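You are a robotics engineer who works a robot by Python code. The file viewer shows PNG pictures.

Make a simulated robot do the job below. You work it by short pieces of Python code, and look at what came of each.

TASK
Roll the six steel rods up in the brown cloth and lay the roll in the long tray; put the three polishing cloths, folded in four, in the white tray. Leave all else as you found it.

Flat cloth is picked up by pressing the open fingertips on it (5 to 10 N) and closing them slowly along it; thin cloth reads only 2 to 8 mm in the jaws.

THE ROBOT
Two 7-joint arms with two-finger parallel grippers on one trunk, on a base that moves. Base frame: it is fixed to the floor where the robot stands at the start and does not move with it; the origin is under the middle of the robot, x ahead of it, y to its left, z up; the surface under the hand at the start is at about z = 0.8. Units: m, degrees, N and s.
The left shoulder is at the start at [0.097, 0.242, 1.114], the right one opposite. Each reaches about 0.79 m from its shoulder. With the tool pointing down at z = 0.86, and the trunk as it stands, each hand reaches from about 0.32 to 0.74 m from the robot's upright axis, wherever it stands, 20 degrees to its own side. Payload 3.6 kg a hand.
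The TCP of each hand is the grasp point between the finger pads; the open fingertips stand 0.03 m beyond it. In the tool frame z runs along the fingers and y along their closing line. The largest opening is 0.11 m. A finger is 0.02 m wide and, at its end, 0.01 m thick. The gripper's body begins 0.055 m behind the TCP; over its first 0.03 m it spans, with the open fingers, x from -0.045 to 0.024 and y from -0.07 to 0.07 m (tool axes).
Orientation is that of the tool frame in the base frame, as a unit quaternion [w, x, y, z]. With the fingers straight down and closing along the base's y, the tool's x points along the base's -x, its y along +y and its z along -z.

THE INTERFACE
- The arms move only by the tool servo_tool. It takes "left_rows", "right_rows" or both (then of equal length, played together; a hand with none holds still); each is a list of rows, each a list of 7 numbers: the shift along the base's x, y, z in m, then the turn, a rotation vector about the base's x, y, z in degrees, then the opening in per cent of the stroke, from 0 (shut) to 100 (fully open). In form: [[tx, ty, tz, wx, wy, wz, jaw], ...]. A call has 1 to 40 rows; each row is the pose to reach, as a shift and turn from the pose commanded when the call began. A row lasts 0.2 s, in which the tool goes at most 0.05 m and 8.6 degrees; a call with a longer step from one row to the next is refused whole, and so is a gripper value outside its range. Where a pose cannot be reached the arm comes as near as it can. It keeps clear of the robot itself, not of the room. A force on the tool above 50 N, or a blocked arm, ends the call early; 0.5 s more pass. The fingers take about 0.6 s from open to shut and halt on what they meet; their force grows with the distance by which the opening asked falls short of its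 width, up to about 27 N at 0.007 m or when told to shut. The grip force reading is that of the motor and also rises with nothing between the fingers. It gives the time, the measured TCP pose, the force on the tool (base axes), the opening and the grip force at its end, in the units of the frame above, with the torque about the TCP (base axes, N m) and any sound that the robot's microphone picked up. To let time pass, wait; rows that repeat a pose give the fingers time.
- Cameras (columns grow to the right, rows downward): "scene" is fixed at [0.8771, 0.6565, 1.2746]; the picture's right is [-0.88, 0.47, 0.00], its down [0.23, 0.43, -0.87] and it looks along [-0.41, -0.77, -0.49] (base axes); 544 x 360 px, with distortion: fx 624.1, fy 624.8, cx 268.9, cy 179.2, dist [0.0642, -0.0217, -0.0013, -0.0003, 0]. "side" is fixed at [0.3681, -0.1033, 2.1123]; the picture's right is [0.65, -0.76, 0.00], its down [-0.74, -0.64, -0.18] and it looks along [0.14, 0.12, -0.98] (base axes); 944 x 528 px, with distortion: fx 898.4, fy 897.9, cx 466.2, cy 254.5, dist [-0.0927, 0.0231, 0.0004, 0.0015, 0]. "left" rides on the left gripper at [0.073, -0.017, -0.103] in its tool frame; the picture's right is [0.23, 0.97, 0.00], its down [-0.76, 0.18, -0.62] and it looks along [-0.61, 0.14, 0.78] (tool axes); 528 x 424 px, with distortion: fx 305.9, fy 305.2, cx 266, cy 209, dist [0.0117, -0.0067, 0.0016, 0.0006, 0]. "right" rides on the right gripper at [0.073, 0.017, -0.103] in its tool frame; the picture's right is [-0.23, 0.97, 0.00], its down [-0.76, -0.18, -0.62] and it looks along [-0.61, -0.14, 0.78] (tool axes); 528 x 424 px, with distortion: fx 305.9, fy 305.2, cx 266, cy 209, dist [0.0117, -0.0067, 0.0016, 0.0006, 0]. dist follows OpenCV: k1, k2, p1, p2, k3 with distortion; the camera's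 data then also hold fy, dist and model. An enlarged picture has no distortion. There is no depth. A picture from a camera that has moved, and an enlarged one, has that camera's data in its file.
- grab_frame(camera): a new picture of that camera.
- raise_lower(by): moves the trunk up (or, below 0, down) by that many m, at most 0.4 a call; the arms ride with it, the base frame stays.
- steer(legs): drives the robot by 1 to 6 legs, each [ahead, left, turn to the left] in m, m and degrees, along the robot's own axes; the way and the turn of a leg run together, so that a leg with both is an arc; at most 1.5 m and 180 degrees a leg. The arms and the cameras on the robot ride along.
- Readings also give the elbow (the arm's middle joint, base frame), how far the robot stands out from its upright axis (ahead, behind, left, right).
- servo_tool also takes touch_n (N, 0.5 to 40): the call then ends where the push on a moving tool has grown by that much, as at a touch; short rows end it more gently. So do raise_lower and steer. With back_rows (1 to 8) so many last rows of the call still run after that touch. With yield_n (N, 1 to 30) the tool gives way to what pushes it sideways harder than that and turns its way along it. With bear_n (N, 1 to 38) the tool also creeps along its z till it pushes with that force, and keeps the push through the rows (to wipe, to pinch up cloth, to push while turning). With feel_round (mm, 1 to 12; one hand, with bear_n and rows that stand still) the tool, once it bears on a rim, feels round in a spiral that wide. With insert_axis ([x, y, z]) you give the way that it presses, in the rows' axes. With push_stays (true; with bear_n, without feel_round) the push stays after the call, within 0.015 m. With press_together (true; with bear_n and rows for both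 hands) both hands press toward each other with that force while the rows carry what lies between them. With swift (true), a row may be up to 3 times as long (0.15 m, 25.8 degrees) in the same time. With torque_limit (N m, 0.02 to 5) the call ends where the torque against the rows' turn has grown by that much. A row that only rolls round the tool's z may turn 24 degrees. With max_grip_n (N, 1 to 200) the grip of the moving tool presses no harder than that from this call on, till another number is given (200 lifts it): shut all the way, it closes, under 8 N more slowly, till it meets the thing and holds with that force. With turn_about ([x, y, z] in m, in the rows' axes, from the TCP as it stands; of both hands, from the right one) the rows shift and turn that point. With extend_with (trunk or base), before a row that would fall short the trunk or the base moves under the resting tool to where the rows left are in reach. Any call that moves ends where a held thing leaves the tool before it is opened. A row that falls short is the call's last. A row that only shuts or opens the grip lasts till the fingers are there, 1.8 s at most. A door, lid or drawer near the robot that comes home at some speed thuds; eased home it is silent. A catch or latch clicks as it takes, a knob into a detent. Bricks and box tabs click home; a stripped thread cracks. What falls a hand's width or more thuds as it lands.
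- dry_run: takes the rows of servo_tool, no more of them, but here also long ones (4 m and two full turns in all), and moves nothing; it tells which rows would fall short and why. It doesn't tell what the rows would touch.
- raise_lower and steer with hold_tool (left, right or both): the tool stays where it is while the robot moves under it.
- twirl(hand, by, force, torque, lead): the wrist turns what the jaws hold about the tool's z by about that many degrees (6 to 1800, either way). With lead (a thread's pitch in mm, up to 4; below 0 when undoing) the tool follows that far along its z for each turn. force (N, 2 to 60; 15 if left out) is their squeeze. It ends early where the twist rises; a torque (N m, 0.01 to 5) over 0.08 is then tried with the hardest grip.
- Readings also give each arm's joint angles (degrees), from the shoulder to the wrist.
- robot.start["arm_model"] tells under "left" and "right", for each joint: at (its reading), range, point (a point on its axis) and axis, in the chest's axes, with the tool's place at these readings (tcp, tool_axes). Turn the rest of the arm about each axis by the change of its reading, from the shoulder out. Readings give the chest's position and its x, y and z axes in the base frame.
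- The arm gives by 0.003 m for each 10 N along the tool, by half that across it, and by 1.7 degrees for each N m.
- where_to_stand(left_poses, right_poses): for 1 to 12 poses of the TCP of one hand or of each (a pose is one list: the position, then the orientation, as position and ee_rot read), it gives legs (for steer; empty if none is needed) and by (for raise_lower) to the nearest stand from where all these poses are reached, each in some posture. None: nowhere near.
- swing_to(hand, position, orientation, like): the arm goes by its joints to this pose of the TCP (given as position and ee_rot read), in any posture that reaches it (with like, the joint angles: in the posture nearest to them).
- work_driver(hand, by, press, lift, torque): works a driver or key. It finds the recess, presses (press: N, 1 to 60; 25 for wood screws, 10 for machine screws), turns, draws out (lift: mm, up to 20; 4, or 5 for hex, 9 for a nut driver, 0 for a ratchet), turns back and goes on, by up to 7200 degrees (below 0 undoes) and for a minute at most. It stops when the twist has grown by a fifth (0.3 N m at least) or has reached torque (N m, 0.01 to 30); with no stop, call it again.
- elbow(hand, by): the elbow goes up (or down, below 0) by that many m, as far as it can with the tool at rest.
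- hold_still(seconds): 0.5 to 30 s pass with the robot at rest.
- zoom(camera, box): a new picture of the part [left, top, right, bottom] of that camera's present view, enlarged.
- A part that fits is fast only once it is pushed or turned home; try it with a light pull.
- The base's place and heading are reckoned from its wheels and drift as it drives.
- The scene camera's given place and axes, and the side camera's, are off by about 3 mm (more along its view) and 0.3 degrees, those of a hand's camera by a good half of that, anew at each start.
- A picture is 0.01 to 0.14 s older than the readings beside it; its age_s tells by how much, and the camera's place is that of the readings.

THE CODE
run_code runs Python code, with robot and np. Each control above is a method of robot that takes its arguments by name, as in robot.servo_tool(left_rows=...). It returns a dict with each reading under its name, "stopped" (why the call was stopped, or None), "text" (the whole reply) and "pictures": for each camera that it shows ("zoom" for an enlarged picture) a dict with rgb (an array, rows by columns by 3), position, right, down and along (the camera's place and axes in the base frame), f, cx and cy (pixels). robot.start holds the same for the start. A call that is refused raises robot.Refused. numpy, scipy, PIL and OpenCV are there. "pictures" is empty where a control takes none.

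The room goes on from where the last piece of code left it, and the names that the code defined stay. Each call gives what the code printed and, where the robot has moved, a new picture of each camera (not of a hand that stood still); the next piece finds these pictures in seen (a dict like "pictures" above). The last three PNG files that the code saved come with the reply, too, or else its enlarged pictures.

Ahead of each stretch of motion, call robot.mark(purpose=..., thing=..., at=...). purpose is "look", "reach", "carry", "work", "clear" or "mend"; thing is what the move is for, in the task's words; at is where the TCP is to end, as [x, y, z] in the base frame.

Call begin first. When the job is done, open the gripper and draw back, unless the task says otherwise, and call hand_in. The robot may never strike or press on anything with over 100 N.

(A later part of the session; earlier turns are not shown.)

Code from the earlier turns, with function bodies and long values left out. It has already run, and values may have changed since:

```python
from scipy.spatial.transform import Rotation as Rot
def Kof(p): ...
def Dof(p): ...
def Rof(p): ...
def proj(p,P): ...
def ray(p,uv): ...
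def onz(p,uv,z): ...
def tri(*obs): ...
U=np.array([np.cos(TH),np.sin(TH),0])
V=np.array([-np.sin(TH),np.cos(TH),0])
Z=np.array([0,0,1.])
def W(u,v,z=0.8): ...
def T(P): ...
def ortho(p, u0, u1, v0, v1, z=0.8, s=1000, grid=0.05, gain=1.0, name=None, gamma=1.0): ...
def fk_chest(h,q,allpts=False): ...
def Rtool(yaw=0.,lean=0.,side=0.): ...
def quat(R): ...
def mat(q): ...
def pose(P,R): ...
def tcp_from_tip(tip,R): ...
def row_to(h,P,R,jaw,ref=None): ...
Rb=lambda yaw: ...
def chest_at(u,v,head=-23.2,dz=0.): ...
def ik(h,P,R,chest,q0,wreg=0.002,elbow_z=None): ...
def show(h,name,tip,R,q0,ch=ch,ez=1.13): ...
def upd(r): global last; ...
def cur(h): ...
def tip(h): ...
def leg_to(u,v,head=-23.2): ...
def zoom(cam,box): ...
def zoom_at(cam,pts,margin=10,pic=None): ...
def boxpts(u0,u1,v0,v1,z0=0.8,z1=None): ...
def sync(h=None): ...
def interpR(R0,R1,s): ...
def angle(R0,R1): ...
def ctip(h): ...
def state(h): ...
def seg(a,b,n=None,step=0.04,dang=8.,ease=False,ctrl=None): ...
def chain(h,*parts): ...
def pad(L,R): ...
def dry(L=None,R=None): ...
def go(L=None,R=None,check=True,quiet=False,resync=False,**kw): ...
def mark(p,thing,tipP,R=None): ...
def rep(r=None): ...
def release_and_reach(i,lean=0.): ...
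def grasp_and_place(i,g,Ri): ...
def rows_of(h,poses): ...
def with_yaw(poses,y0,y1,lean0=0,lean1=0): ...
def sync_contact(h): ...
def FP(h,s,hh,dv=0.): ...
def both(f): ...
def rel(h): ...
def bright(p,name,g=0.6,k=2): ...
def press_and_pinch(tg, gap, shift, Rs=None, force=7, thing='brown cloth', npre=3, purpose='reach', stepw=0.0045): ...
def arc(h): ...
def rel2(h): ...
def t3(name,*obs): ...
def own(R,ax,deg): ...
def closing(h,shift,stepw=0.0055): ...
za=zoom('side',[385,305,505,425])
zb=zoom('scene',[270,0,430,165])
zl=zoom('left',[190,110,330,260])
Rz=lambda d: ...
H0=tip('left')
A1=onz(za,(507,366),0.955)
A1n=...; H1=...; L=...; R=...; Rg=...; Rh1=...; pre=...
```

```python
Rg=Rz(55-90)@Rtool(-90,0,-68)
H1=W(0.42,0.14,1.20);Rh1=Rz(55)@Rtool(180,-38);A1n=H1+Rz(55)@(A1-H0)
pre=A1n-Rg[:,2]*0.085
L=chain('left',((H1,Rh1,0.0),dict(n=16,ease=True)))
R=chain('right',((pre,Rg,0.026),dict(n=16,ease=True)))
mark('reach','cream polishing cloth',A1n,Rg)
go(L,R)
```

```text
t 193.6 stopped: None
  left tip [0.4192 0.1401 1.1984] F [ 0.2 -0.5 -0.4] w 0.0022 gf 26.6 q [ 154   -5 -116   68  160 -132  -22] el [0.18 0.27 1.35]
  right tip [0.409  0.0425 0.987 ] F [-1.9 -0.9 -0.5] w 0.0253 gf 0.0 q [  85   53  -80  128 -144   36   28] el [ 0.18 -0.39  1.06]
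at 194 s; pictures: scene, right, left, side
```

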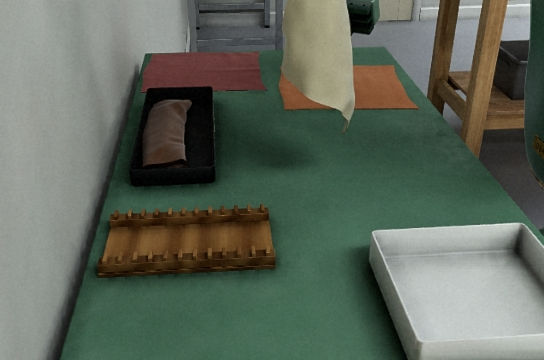

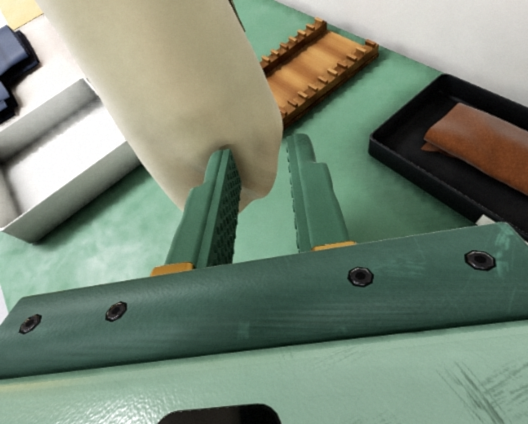

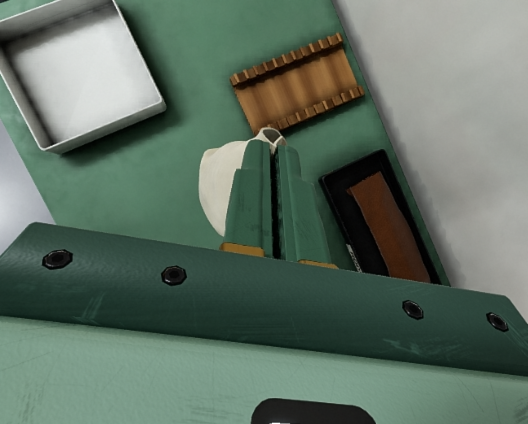

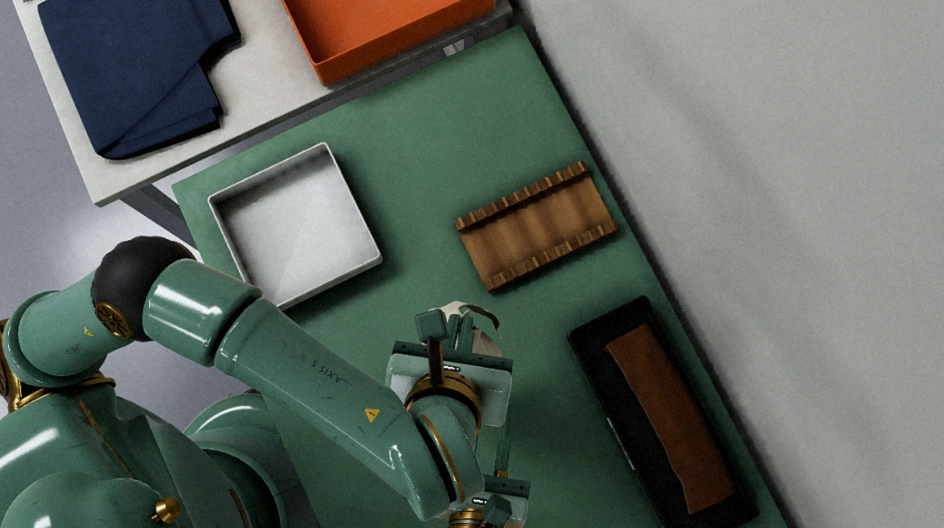

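```python
upd(robot.hold_still(seconds=3))
za=zoom('side',[420,280,540,400]);bright(za,'a.png',0.7,1)
zr=zoom('right',[90,0,350,260]);bright(zr,'c.png',1.0,2)
zb=zoom('scene',[260,0,400,150]);bright(zb,'b.png',0.7,2)
```

```text
at 200 s; pictures: scene, side, a.png, c.png, b.png
```

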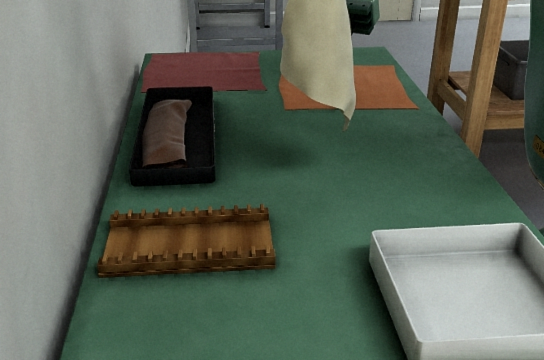

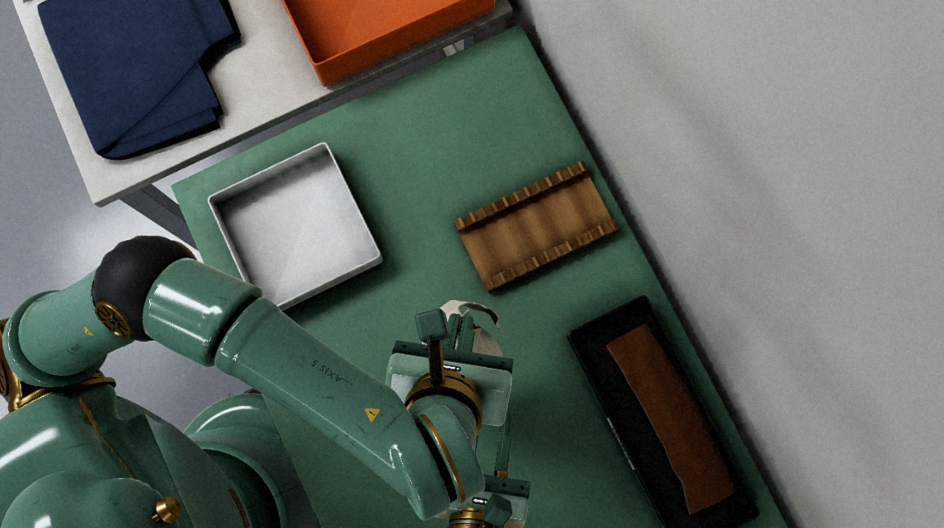

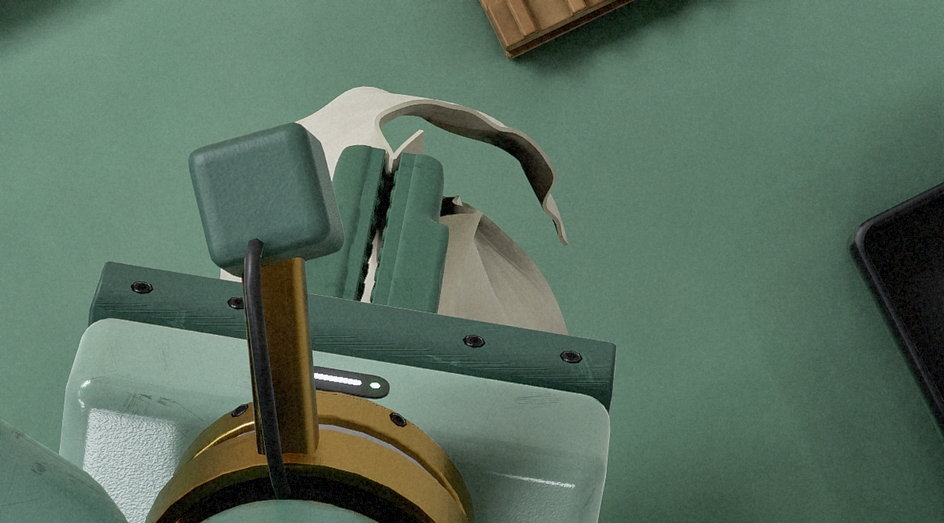

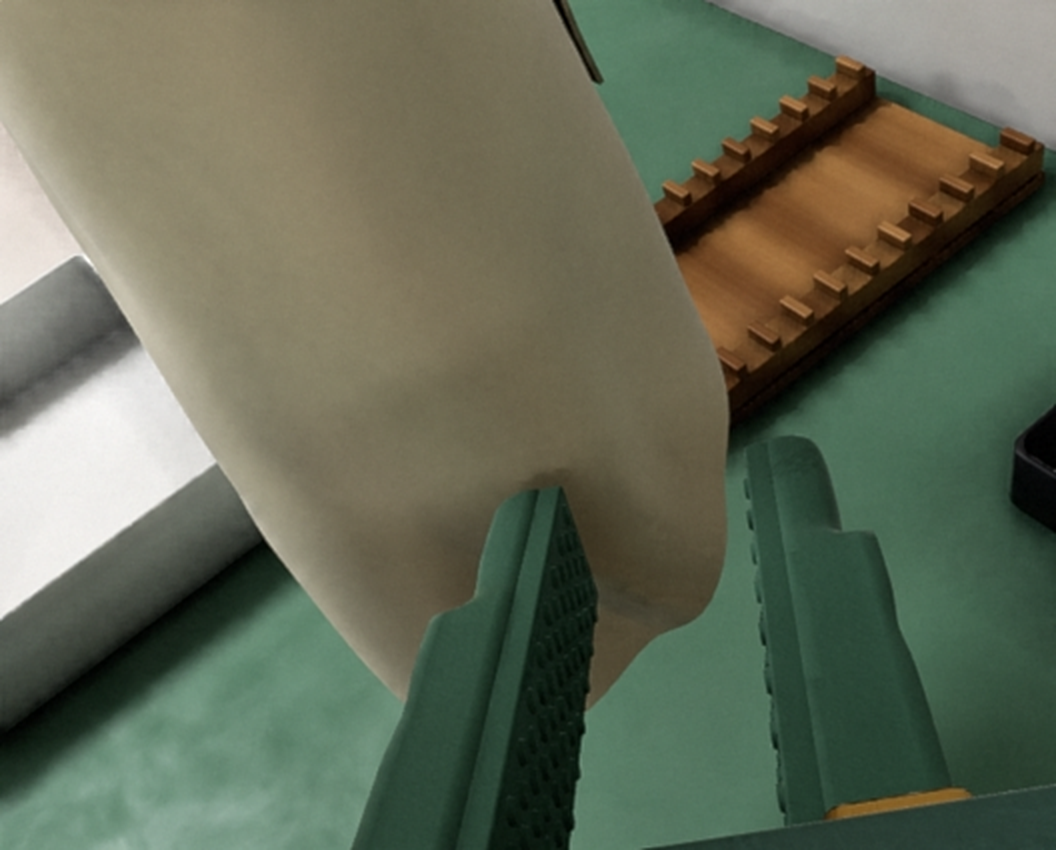

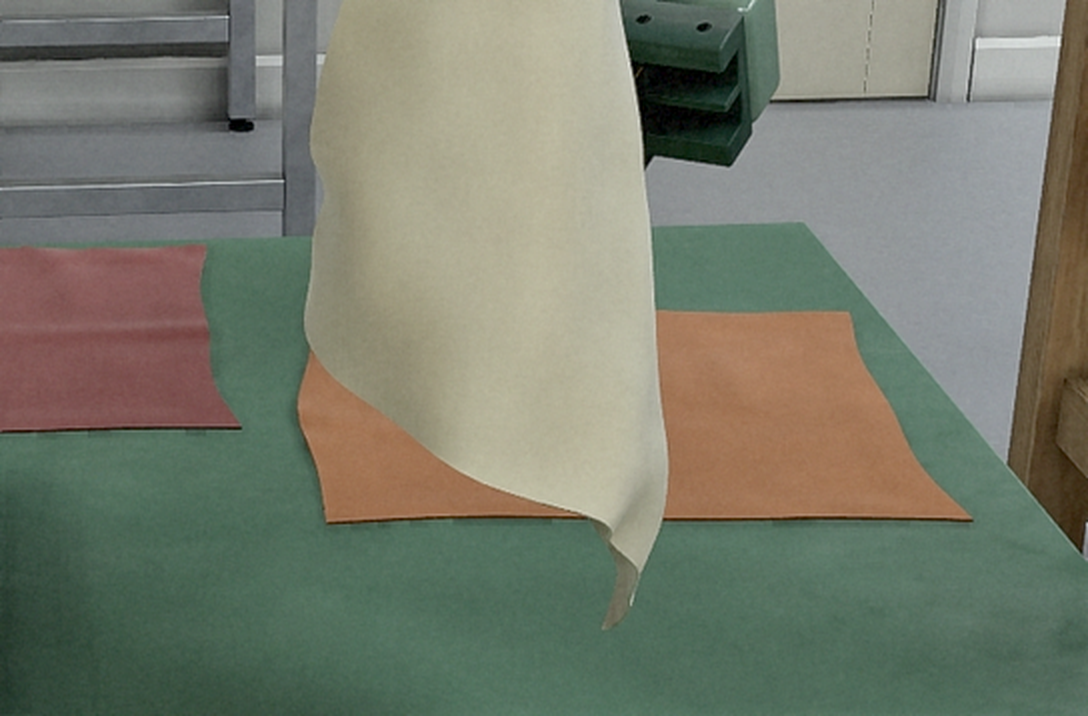

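```python
A1=t3('A1',(zr,(601/2,82/2)),(za,(566,243)))
z=A1[2]
for uv in [(566,243),(552,200),(550,170),(525,135),(470,105),(530,275),(568,332),(490,218)]:
    print(uv,T(onz(za,uv,z)))
print('tips',T(tip('right')),T(tip('left')),np.linalg.norm(A1-tip('left')))
zs=zoom('side',[470,310,540,470]);bright(zs,'a.png',0.7,1)
```

```text
A1 [0.4639 0.126  0.9975] [0.0009 0.0009]
(566, 243) [0.4648 0.1255 0.9975]
(552, 200) [0.4666 0.1383 0.9975]
(550, 170) [0.4699 0.1463 0.9975]
(525, 135) [0.4679 0.1585 0.9975]
(470, 105) [0.4576 0.1732 0.9975]
(530, 275) [0.4515 0.1218 0.9975]
(568, 332) [0.454  0.1026 0.9975]
(490, 218) [0.4484 0.1415 0.9975]
tips [0.4093 0.0425 0.9866] [0.4194 0.1403 1.1983] 0.2061152695015084
at 200 s; pictures: a.png
```

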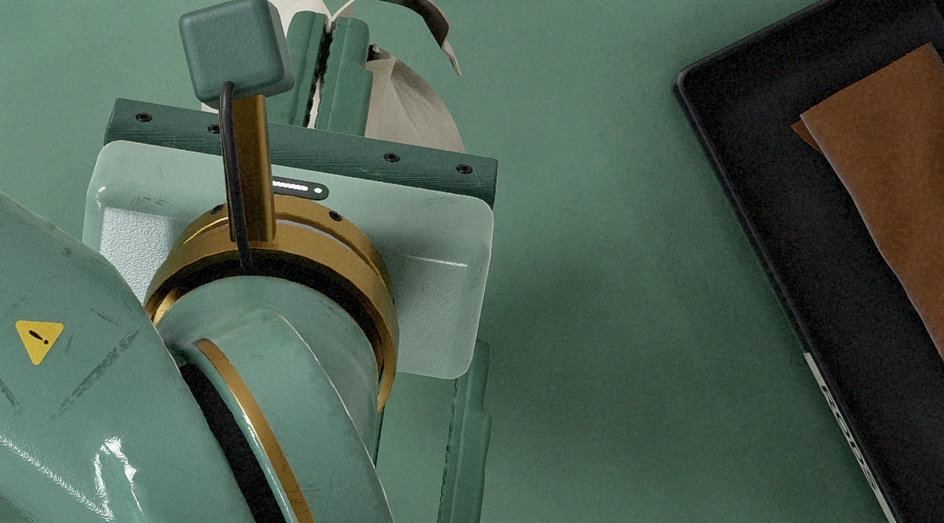

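```python
Rg=Rz(80-90)@Rtool(-90,0,-70)
print(T(Rg[:,0]),T(Rg[:,1]),T(Rg[:,2]))
gA=A1+Rg[:,0]*0.007+Rg[:,1]*0.0
lat=Rg[:,1]*np.sign(Rg[:,1]@U)
pre=gA-Rg[:,2]*0.03+lat*0.007
R=chain('right',((pre,Rg,0.026),dict(n=8,ease=True,ctrl=[pre-Rg[:,2]*0.05])))
go(R=R)
za=zoom('side',[440,280,560,400]);bright(za,'a.png',0.7,1)
zr=zoom('right',[160,20,380,250]);bright(zr,'c.png',1.0,2)
```

```text
[0.0594 0.3368 0.9397] [ 0.9848 -0.1736  0.    ] [ 0.1632  0.9254 -0.342 ]
t 201.8 stopped: None
  left tip [0.4194 0.1404 1.1983] F [ 0.2 -0.1 -0.3] w 0.0022 gf 26.9 q [ 154   -5 -116   68  160 -132  -22] el [0.18 0.27 1.35]
  right tip [0.4674 0.1    1.0123] F [-0.2 -1.1 -1. ] w 0.0253 gf 0.0 q [ 90  36 -77  93 -67  42 -58] el [ 0.24 -0.32  1.06]
at 202 s; pictures: scene, right, side, a.png, c.png
```

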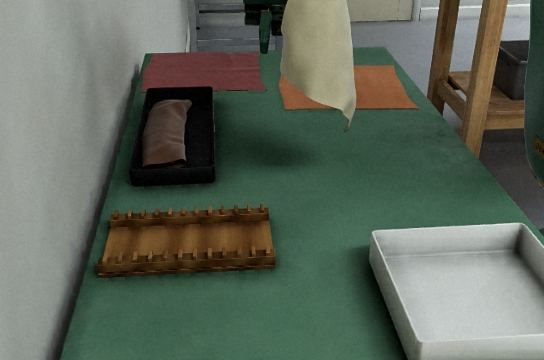

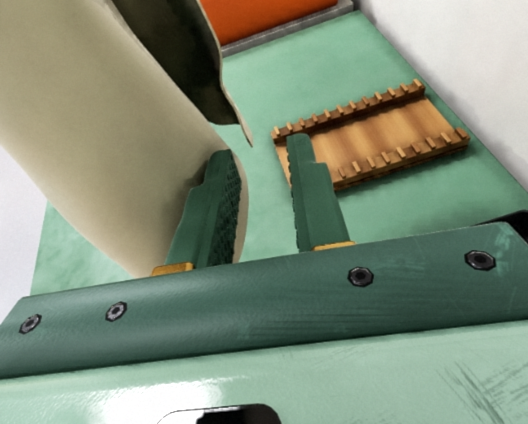

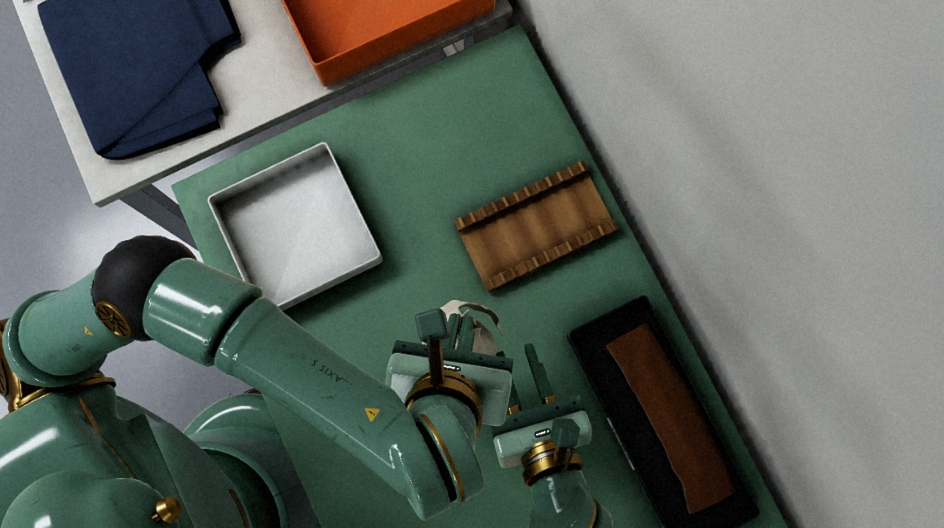

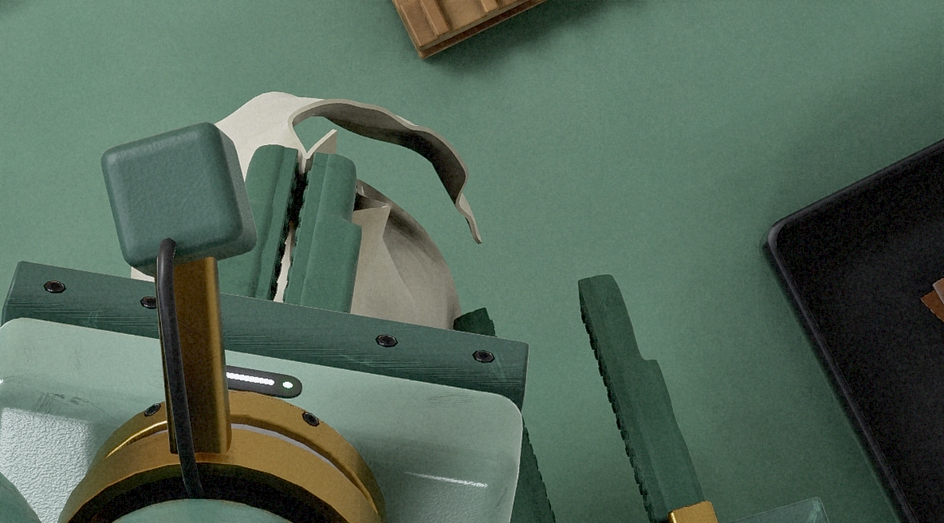

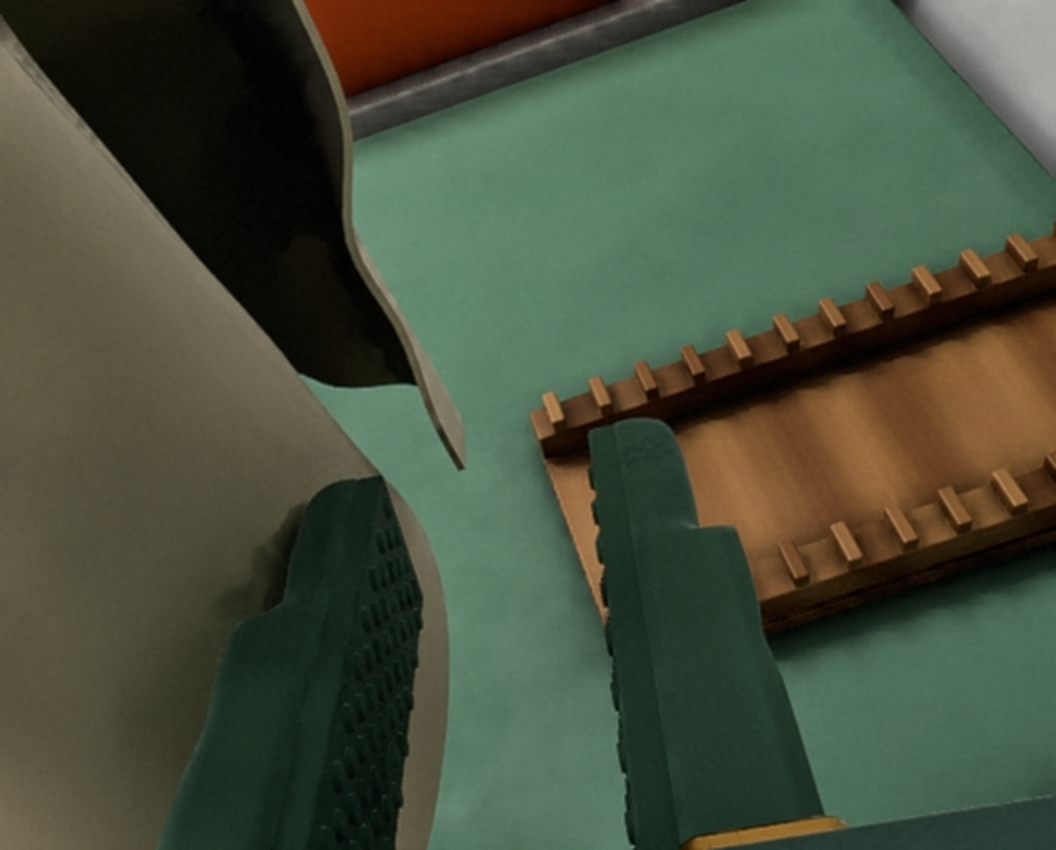

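```python
A1=t3('A1',(zr,(461/2,469/2)),(za,(479,243)))
Pm,Rm=cur('right');print('in tool',Rm.T@(A1-tip('right')))
d=Rm.T@(A1-tip('right'))
g=ctip('right')+Rg[:,2]*(d[2]+0.022)+Rg[:,0]*(d[0]+0.007)+Rg[:,1]*(d[1]+0.0055)
mid=ctip('right')+Rg[:,2]*(d[2]-0.004)+Rg[:,0]*(d[0]+0.007)+Rg[:,1]*(d[1]+0.0055)
go(R=chain('right',((mid,Rg,0.026),dict(n=3)),((g,Rg,0.026),dict(n=3))))
za=zoom('side',[440,280,560,400]);bright(za,'a.png',0.7,1)
zr=zoom('right',[160,20,380,250]);bright(zr,'c.png',1.0,2)
```

```text
A1 [0.4633 0.1252 0.9982] [0.0014 0.0014]
in tool [-0.0051 -0.0082  0.0275]
t 204.0 stopped: None
  left tip [0.4195 0.1402 1.1981] F [ 0.1 -0.1 -0.4] w 0.0022 gf 27.2 q [ 154   -5 -116   68  160 -132  -22] el [0.18 0.27 1.35]
  right tip [0.4728 0.1469 0.9968] F [-0.3 -0.8 -1.2] w 0.0253 gf 0.0 q [ 91  29 -81  88 -67  36 -55] el [ 0.26 -0.29  1.06]
at 204 s; pictures: scene, right, side, a.png, c.png
```

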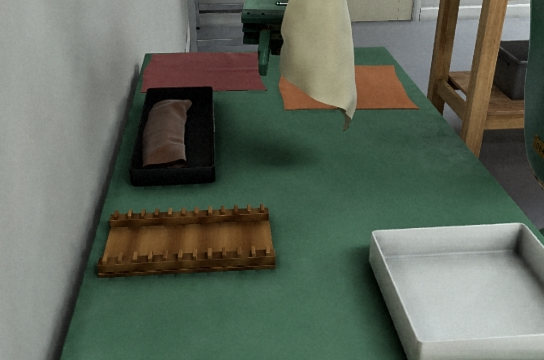

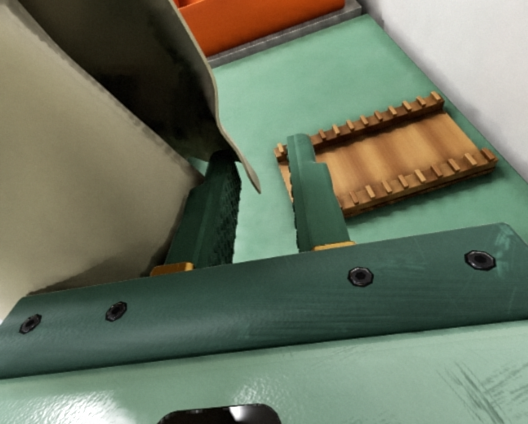

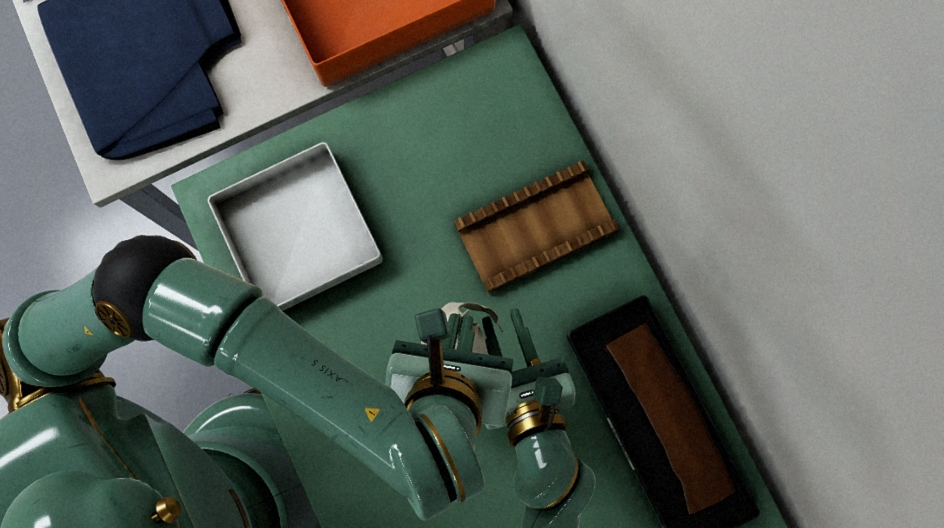

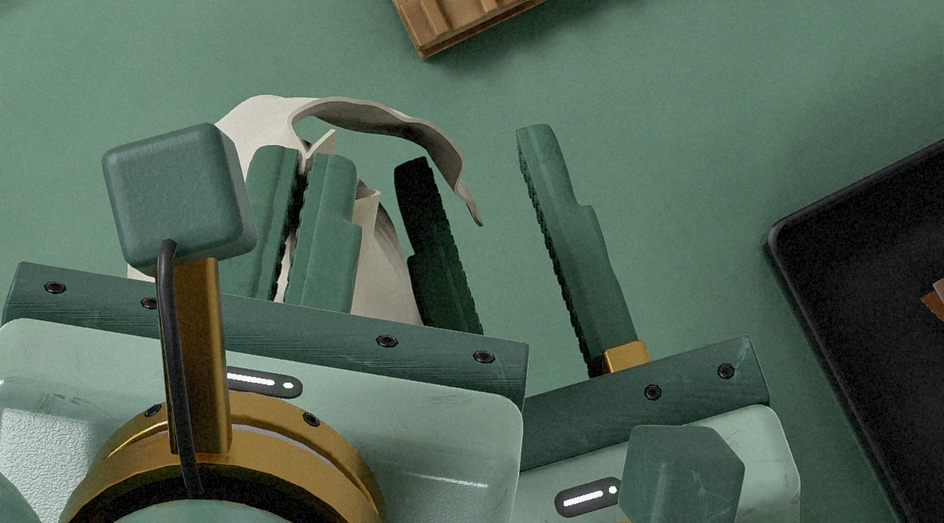

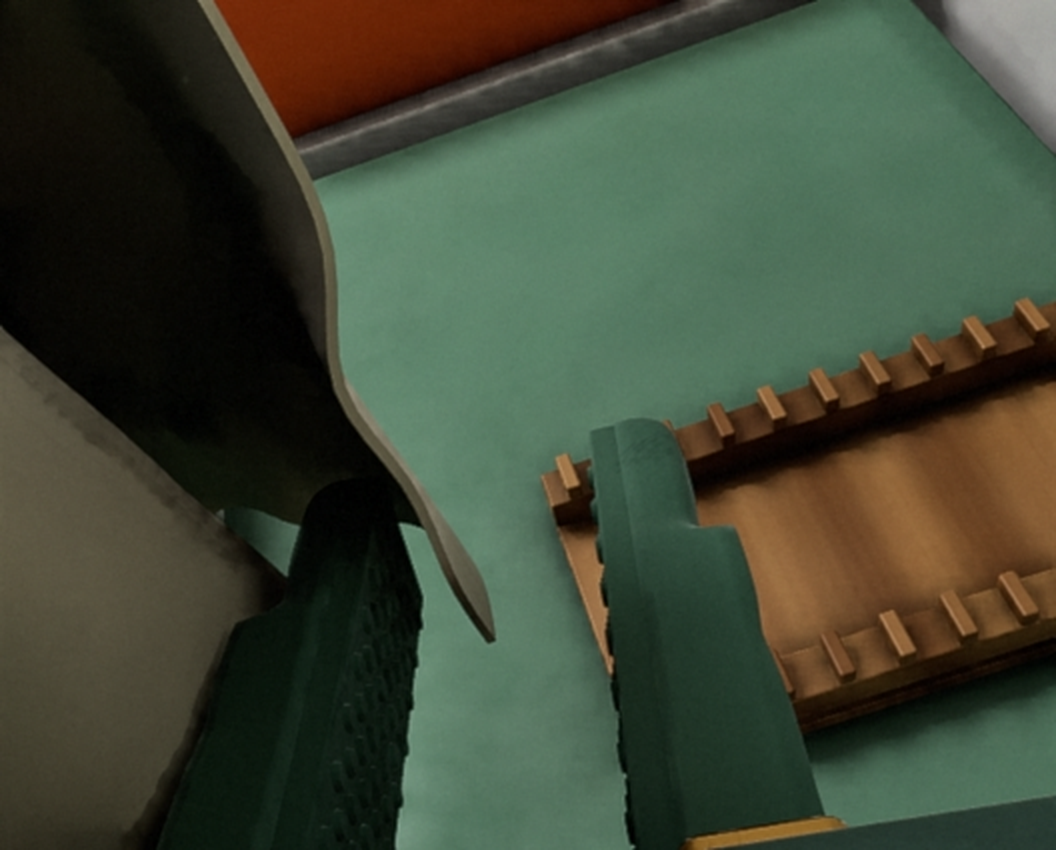

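```python
go(R=chain('right',((None,None,0.0),dict(n=1))),max_grip_n=20)
mark('work','cream polishing cloth',W(0.33,0.185,1.10),Rtool(0))
n=22
PL0,RL0,_=state('left');PR0,RR0,_=state('right')
PL1=W(0.34,0.185,1.10);rel0=PR0-PL0;rel1=-V*0.195
L=[];R=[]
sm=lambda s:(lambda x:x*x*(3-2*x))(np.clip(s,0,1))
for i in range(1,n+1):
    s=i/n
    sl=0.5*s+0.5*sm(s/0.85);sr=0.3*s+0.7*sm(s)
    PL=PL0+(PL1-PL0)*sm(s)
    a=rel0/np.linalg.norm(rel0);b=rel1/np.linalg.norm(rel1);om=np.arccos(a@b)
    dirn=(np.sin((1-sr)*om)*a+np.sin(sr*om)*b)/np.sin(om)
    rad=np.linalg.norm(rel0)+(0.195-np.linalg.norm(rel0))*min(1,s*3)
    L.append((PL,Rz(55+125*sl)@Rtool(180,-38*(1-sm(s/0.7))),0.0))
    R.append((PL+dirn*rad,interpR(RR0,Rtool(-90,0,-8),sr),0.0))
print(max(angle(L[i][1],L[i+1][1]) for i in range(n-1)),dry(L,R))
```

```text
t 205.1 stopped: None
  left tip [0.4195 0.1404 1.1981] F [ 0.1  0.  -0.3] w 0.0022 gf 27.6 q [ 154   -5 -116   68  160 -132  -22] el [0.18 0.27 1.35]
  right tip [0.4728 0.1469 0.9971] F [-0.1 -0.9 -1.3] w 0.0019 gf 23.8 q [ 91  29 -81  88 -67  37 -55] el [ 0.26 -0.29  1.06]
8.620474953806365 left hand would fall short: row 2, 3, 4, 5, 6, 7, 8, 9, 10, 11, 12, 13, 14, 15, 16, 17, 18, 19, 20, 21, 22 (row 2: joint 5 at its end (1 is at the shoulder); short by 0.002 m and 3.0 degrees; another posture of the arm reaches the last pose; with extend_with the robot looks for a place from which the rows are in reach)
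at 206 s; pictures: scene, right, side
```

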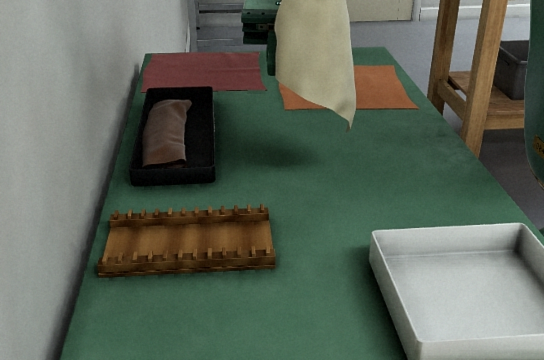

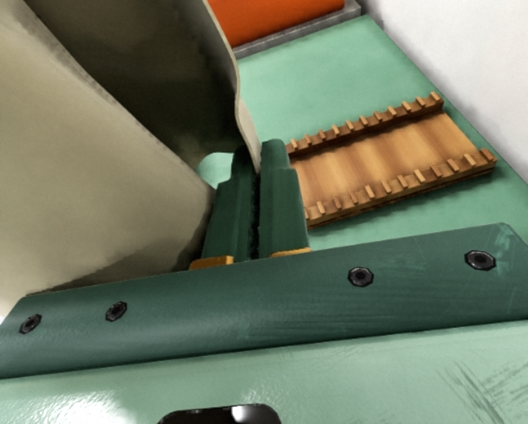

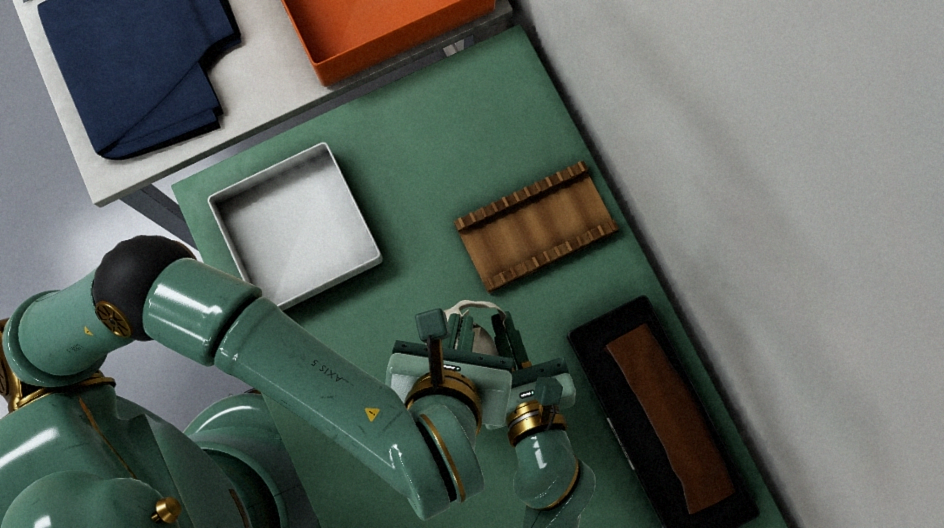

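```python
def spread(n,PL1,leanL,sideL,RR1):
    L=[];R=[]
    zL0=RL0[:,2];RL1=Rtool(0,leanL,sideL)
    for i in range(1,n+1):
        s=i/n
        sl=0.7*s+0.3*sm(s);sr=0.3*s+0.7*sm(s);st_=0.4*min(1,s/0.8)+0.6*sm(s/0.8)
        PL=PL0+(PL1-PL0)*(0.3*s+0.7*sm(s))
        a=rel0/np.linalg.norm(rel0);b=rel1/np.linalg.norm(rel1);om=np.arccos(a@b)
        dirn=(np.sin((1-sr)*om)*a+np.sin(sr*om)*b)/np.sin(om)
        rad=np.linalg.norm(rel0)+(0.195-np.linalg.norm(rel0))*min(1,s*3)
        # swing of the tool axis, and roll about it
        zt=zL0*(1-st_)+RL1[:,2]*st_;zt/=np.linalg.norm(zt)
        ax=np.cross(-Z,zt);sw=Rot.from_rotvec(ax/np.linalg.norm(ax)*np.arccos(-zt[2])).as_matrix()
        L.append((PL,sw@Rtool(235+125*sl),0.0))
        R.append((PL+dirn*rad,interpR(RR0,RR1,sr),0.0))
    return L,R
for PL1,ln,sd_ in ((W(0.34,0.185,1.09),-15,15),(W(0.34,0.185,1.09),0,25),(W(0.34,0.185,1.09),0,10)):
    L,R=spread(24,PL1,ln,sd_,Rtool(-90,0,-12))
    print(max(angle(a[1],b[1]) for a,b in zip([state('left')]+L,L)),dry(L,R)[:250])
```

```text
7.220259438888676 every row is in reach
7.723635858229976 every row is in reach
6.928588337586673 every row is in reach
at 206 s; pictures: scene, side
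```

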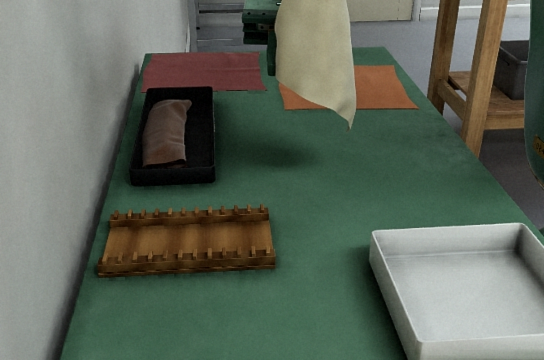

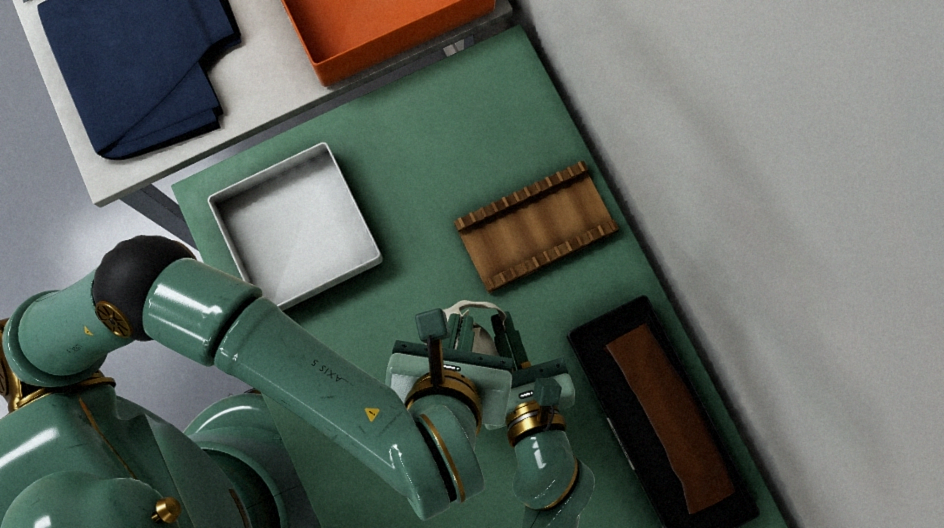

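```python
L,R=spread(24,W(0.33,0.185,1.11),0,12,Rtool(-90,0,-10))
go(L,R)
zb=zoom('scene',[260,0,480,190]);bright(zb,'b.png',0.7,2)
```

```text
t 211.4 stopped: None
  left tip [0.3298 0.1858 1.108 ] F [ 0.5 -0.3  0.3] w 0.0022 gf 27.4 q [ 147   35 -108  104  161  -96   92] el [0.18 0.48 1.3 ]
  right tip [ 0.3314 -0.0093  1.108 ] F [ 0.3  0.3 -0.4] w 0.0019 gf 16.0 q [ 142   32 -101  102  -84  102  -54] el [ 0.2  -0.3   1.29]
at 212 s; pictures: scene, right, left, side, b.png
```

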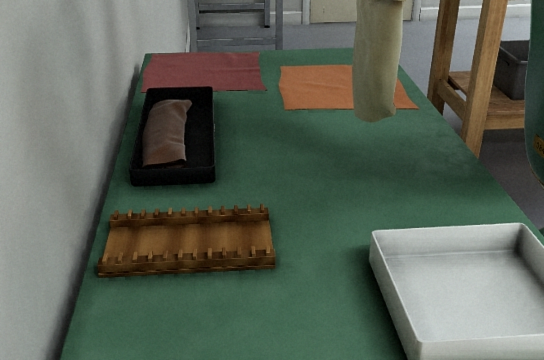

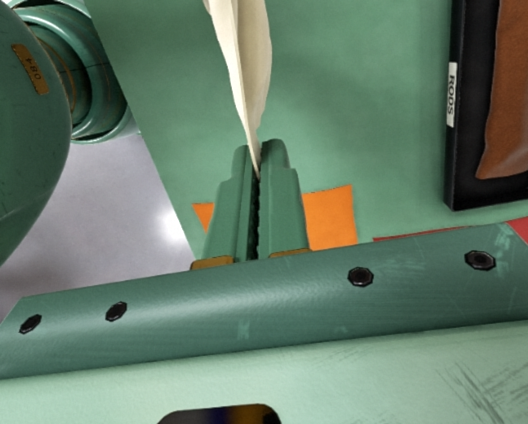

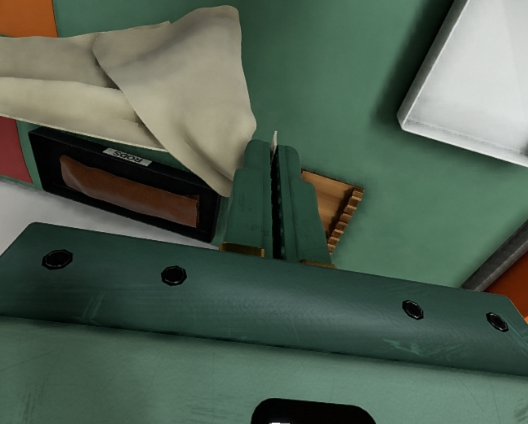

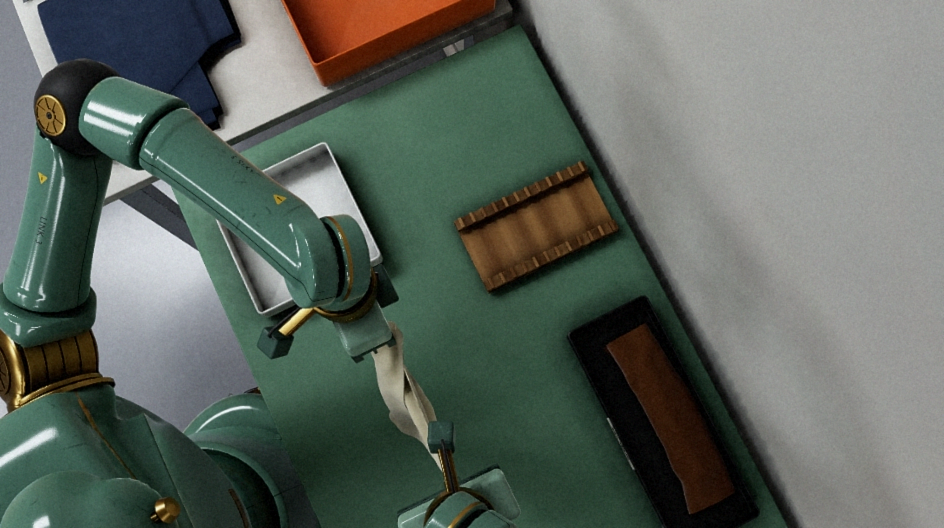

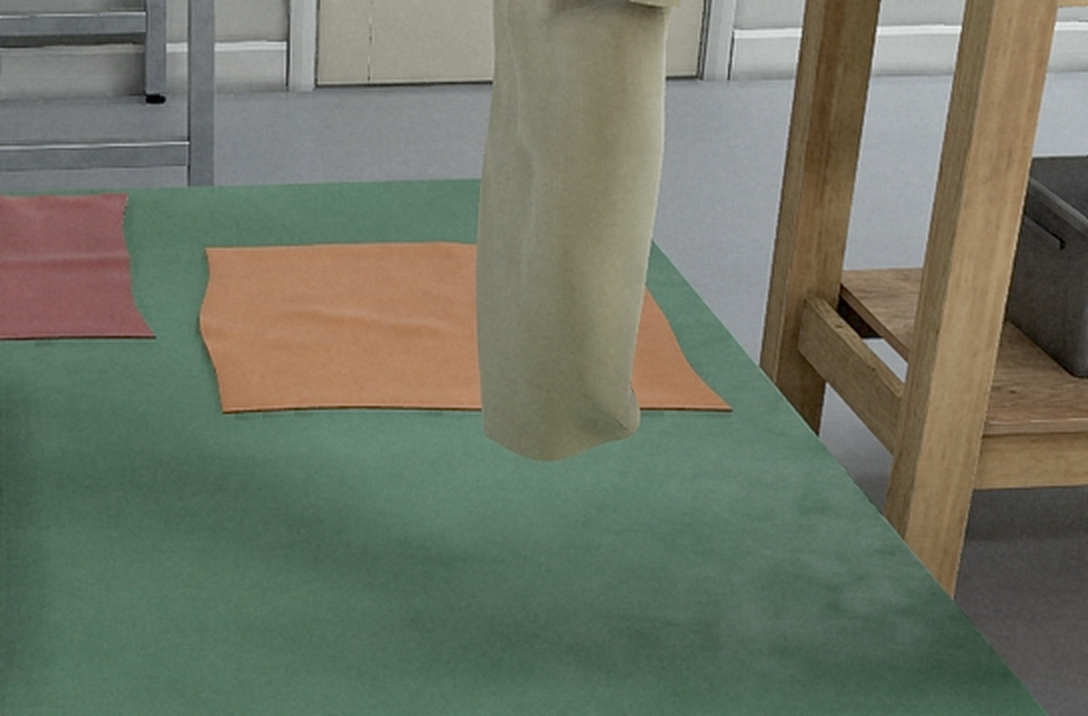

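```python
zl=zoom('left',[0,0,300,240]);bright(zl,'a.png',0.9,2)
za=zoom('side',[350,310,480,480]);bright(za,'b.png',0.7,1)
zr=zoom('right',[170,0,330,200]);bright(zr,'c.png',1.2,2)
```

```text
at 213 s; pictures: a.png, b.png, c.png
```

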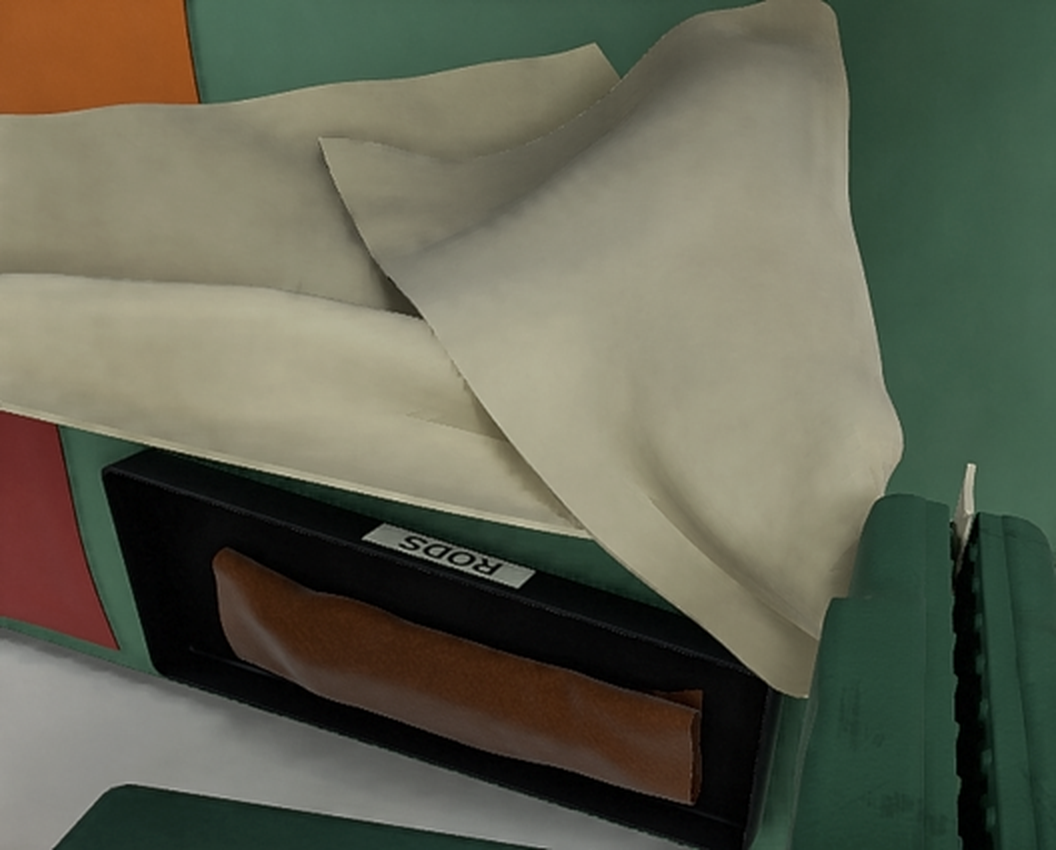

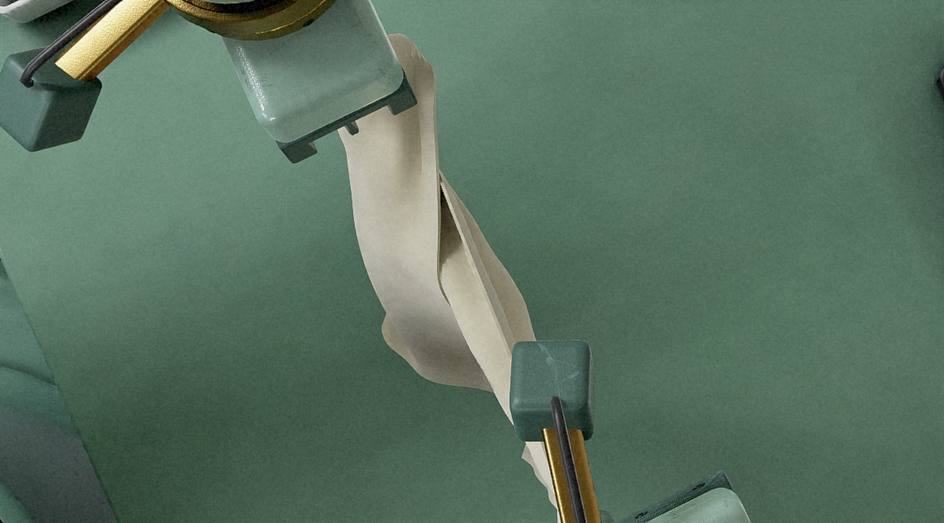

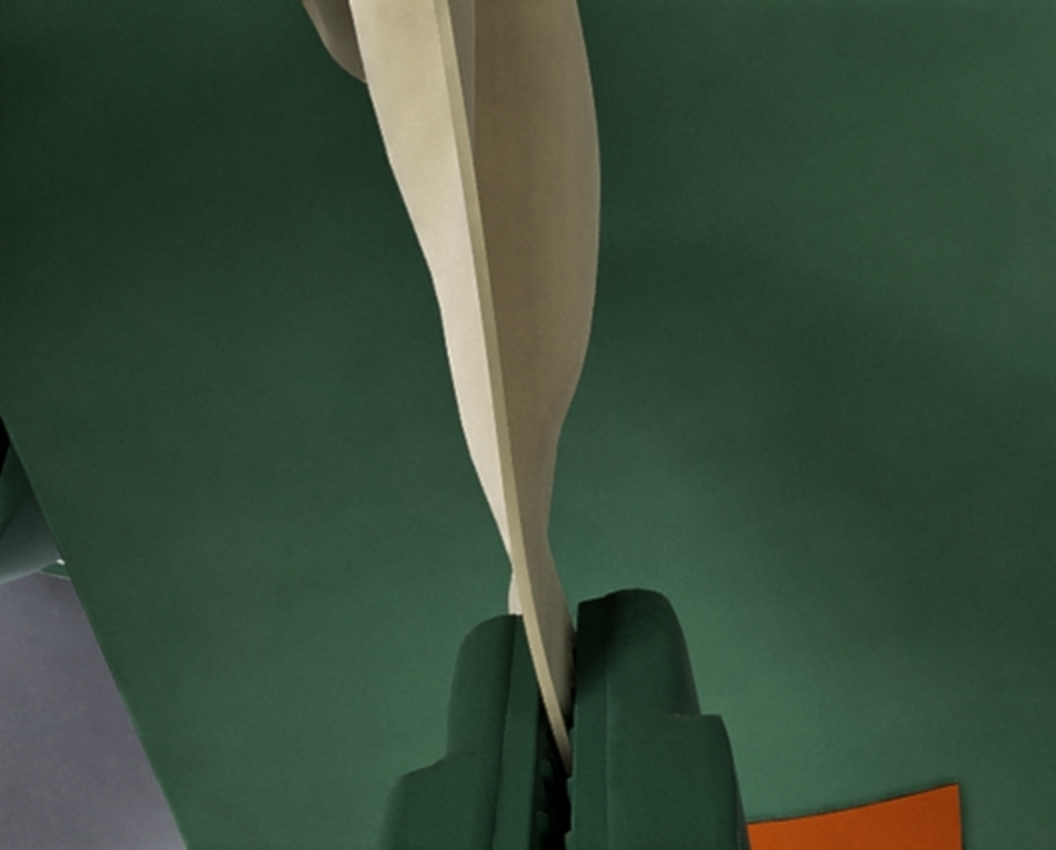

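```python
def swing_to_dir(zt):
    ax=np.cross(-Z,zt);n=np.linalg.norm(ax)
    return np.eye(3) if n<1e-9 else Rot.from_rotvec(ax/n*np.arccos(-zt[2])).as_matrix()
def twohand(n,PL1,zL1,yaw0,yaw1,rel1,RR1):
    PL0,RL0,_=state('left');PR0,RR0,_=state('right');rel0=PR0-PL0;L=[];R=[]
    a=rel0/np.linalg.norm(rel0);b=rel1/np.linalg.norm(rel1);om=max(np.arccos(np.clip(a@b,-1,1)),1e-4)
    for i in range(1,n+1):
        s=i/n;e=0.3*s+0.7*sm(s)
        PL=PL0+(PL1-PL0)*e
        dirn=(np.sin((1-e)*om)*a+np.sin(e*om)*b)/np.sin(om)
        rad=np.linalg.norm(rel0)*(1-e)+np.linalg.norm(rel1)*e
        zt=RL0[:,2]*(1-e)+zL1*e;zt/=np.linalg.norm(zt)
        L.append((PL,swing_to_dir(zt)@Rtool(yaw0+(yaw1-yaw0)*s),0.0))
        R.append((PL+dirn*rad,interpR(RR0,RR1,e),0.0))
    return L,R
L,R=twohand(28,W(0.37,0.15,1.20),Rtool(0,-30,5)[:,2],360,150,-V*0.085-Z*0.175,Rtool(-90,0,-62))
print(max(angle(a[1],b[1]) for a,b in zip([state('left')]+L,L)),dry(L,R))
mark('mend','cream polishing cloth',L[-1][0],L[-1][1])
go(L,R)
zl=zoom('left',[100,20,420,270]);bright(zl,'a.png',0.9,2)
za=zoom('side',[370,290,520,450]);bright(za,'b.png',0.7,1)
zb=zoom('scene',[260,0,480,190]);bright(zb,'c.png',0.7,2)
```

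```text
7.80639576288466 every row is in reach
t 218.9 stopped: None
  left tip [0.3699 0.151  1.1977] F [ 0.1 -0.2  0. ] w 0.0024 gf 27.0 q [ 127   24  -66  103  143 -137  -78] el [0.24 0.42 1.25]
  right tip [0.3706 0.0655 1.0223] F [ 0.3 -0.5 -1.1] w 0.0019 gf 16.7 q [101  47 -86 110 -65  47 -56] el [ 0.21 -0.37  1.11]
at 220 s; pictures: scene, right, left, side, a.png, b.png, c.png
```

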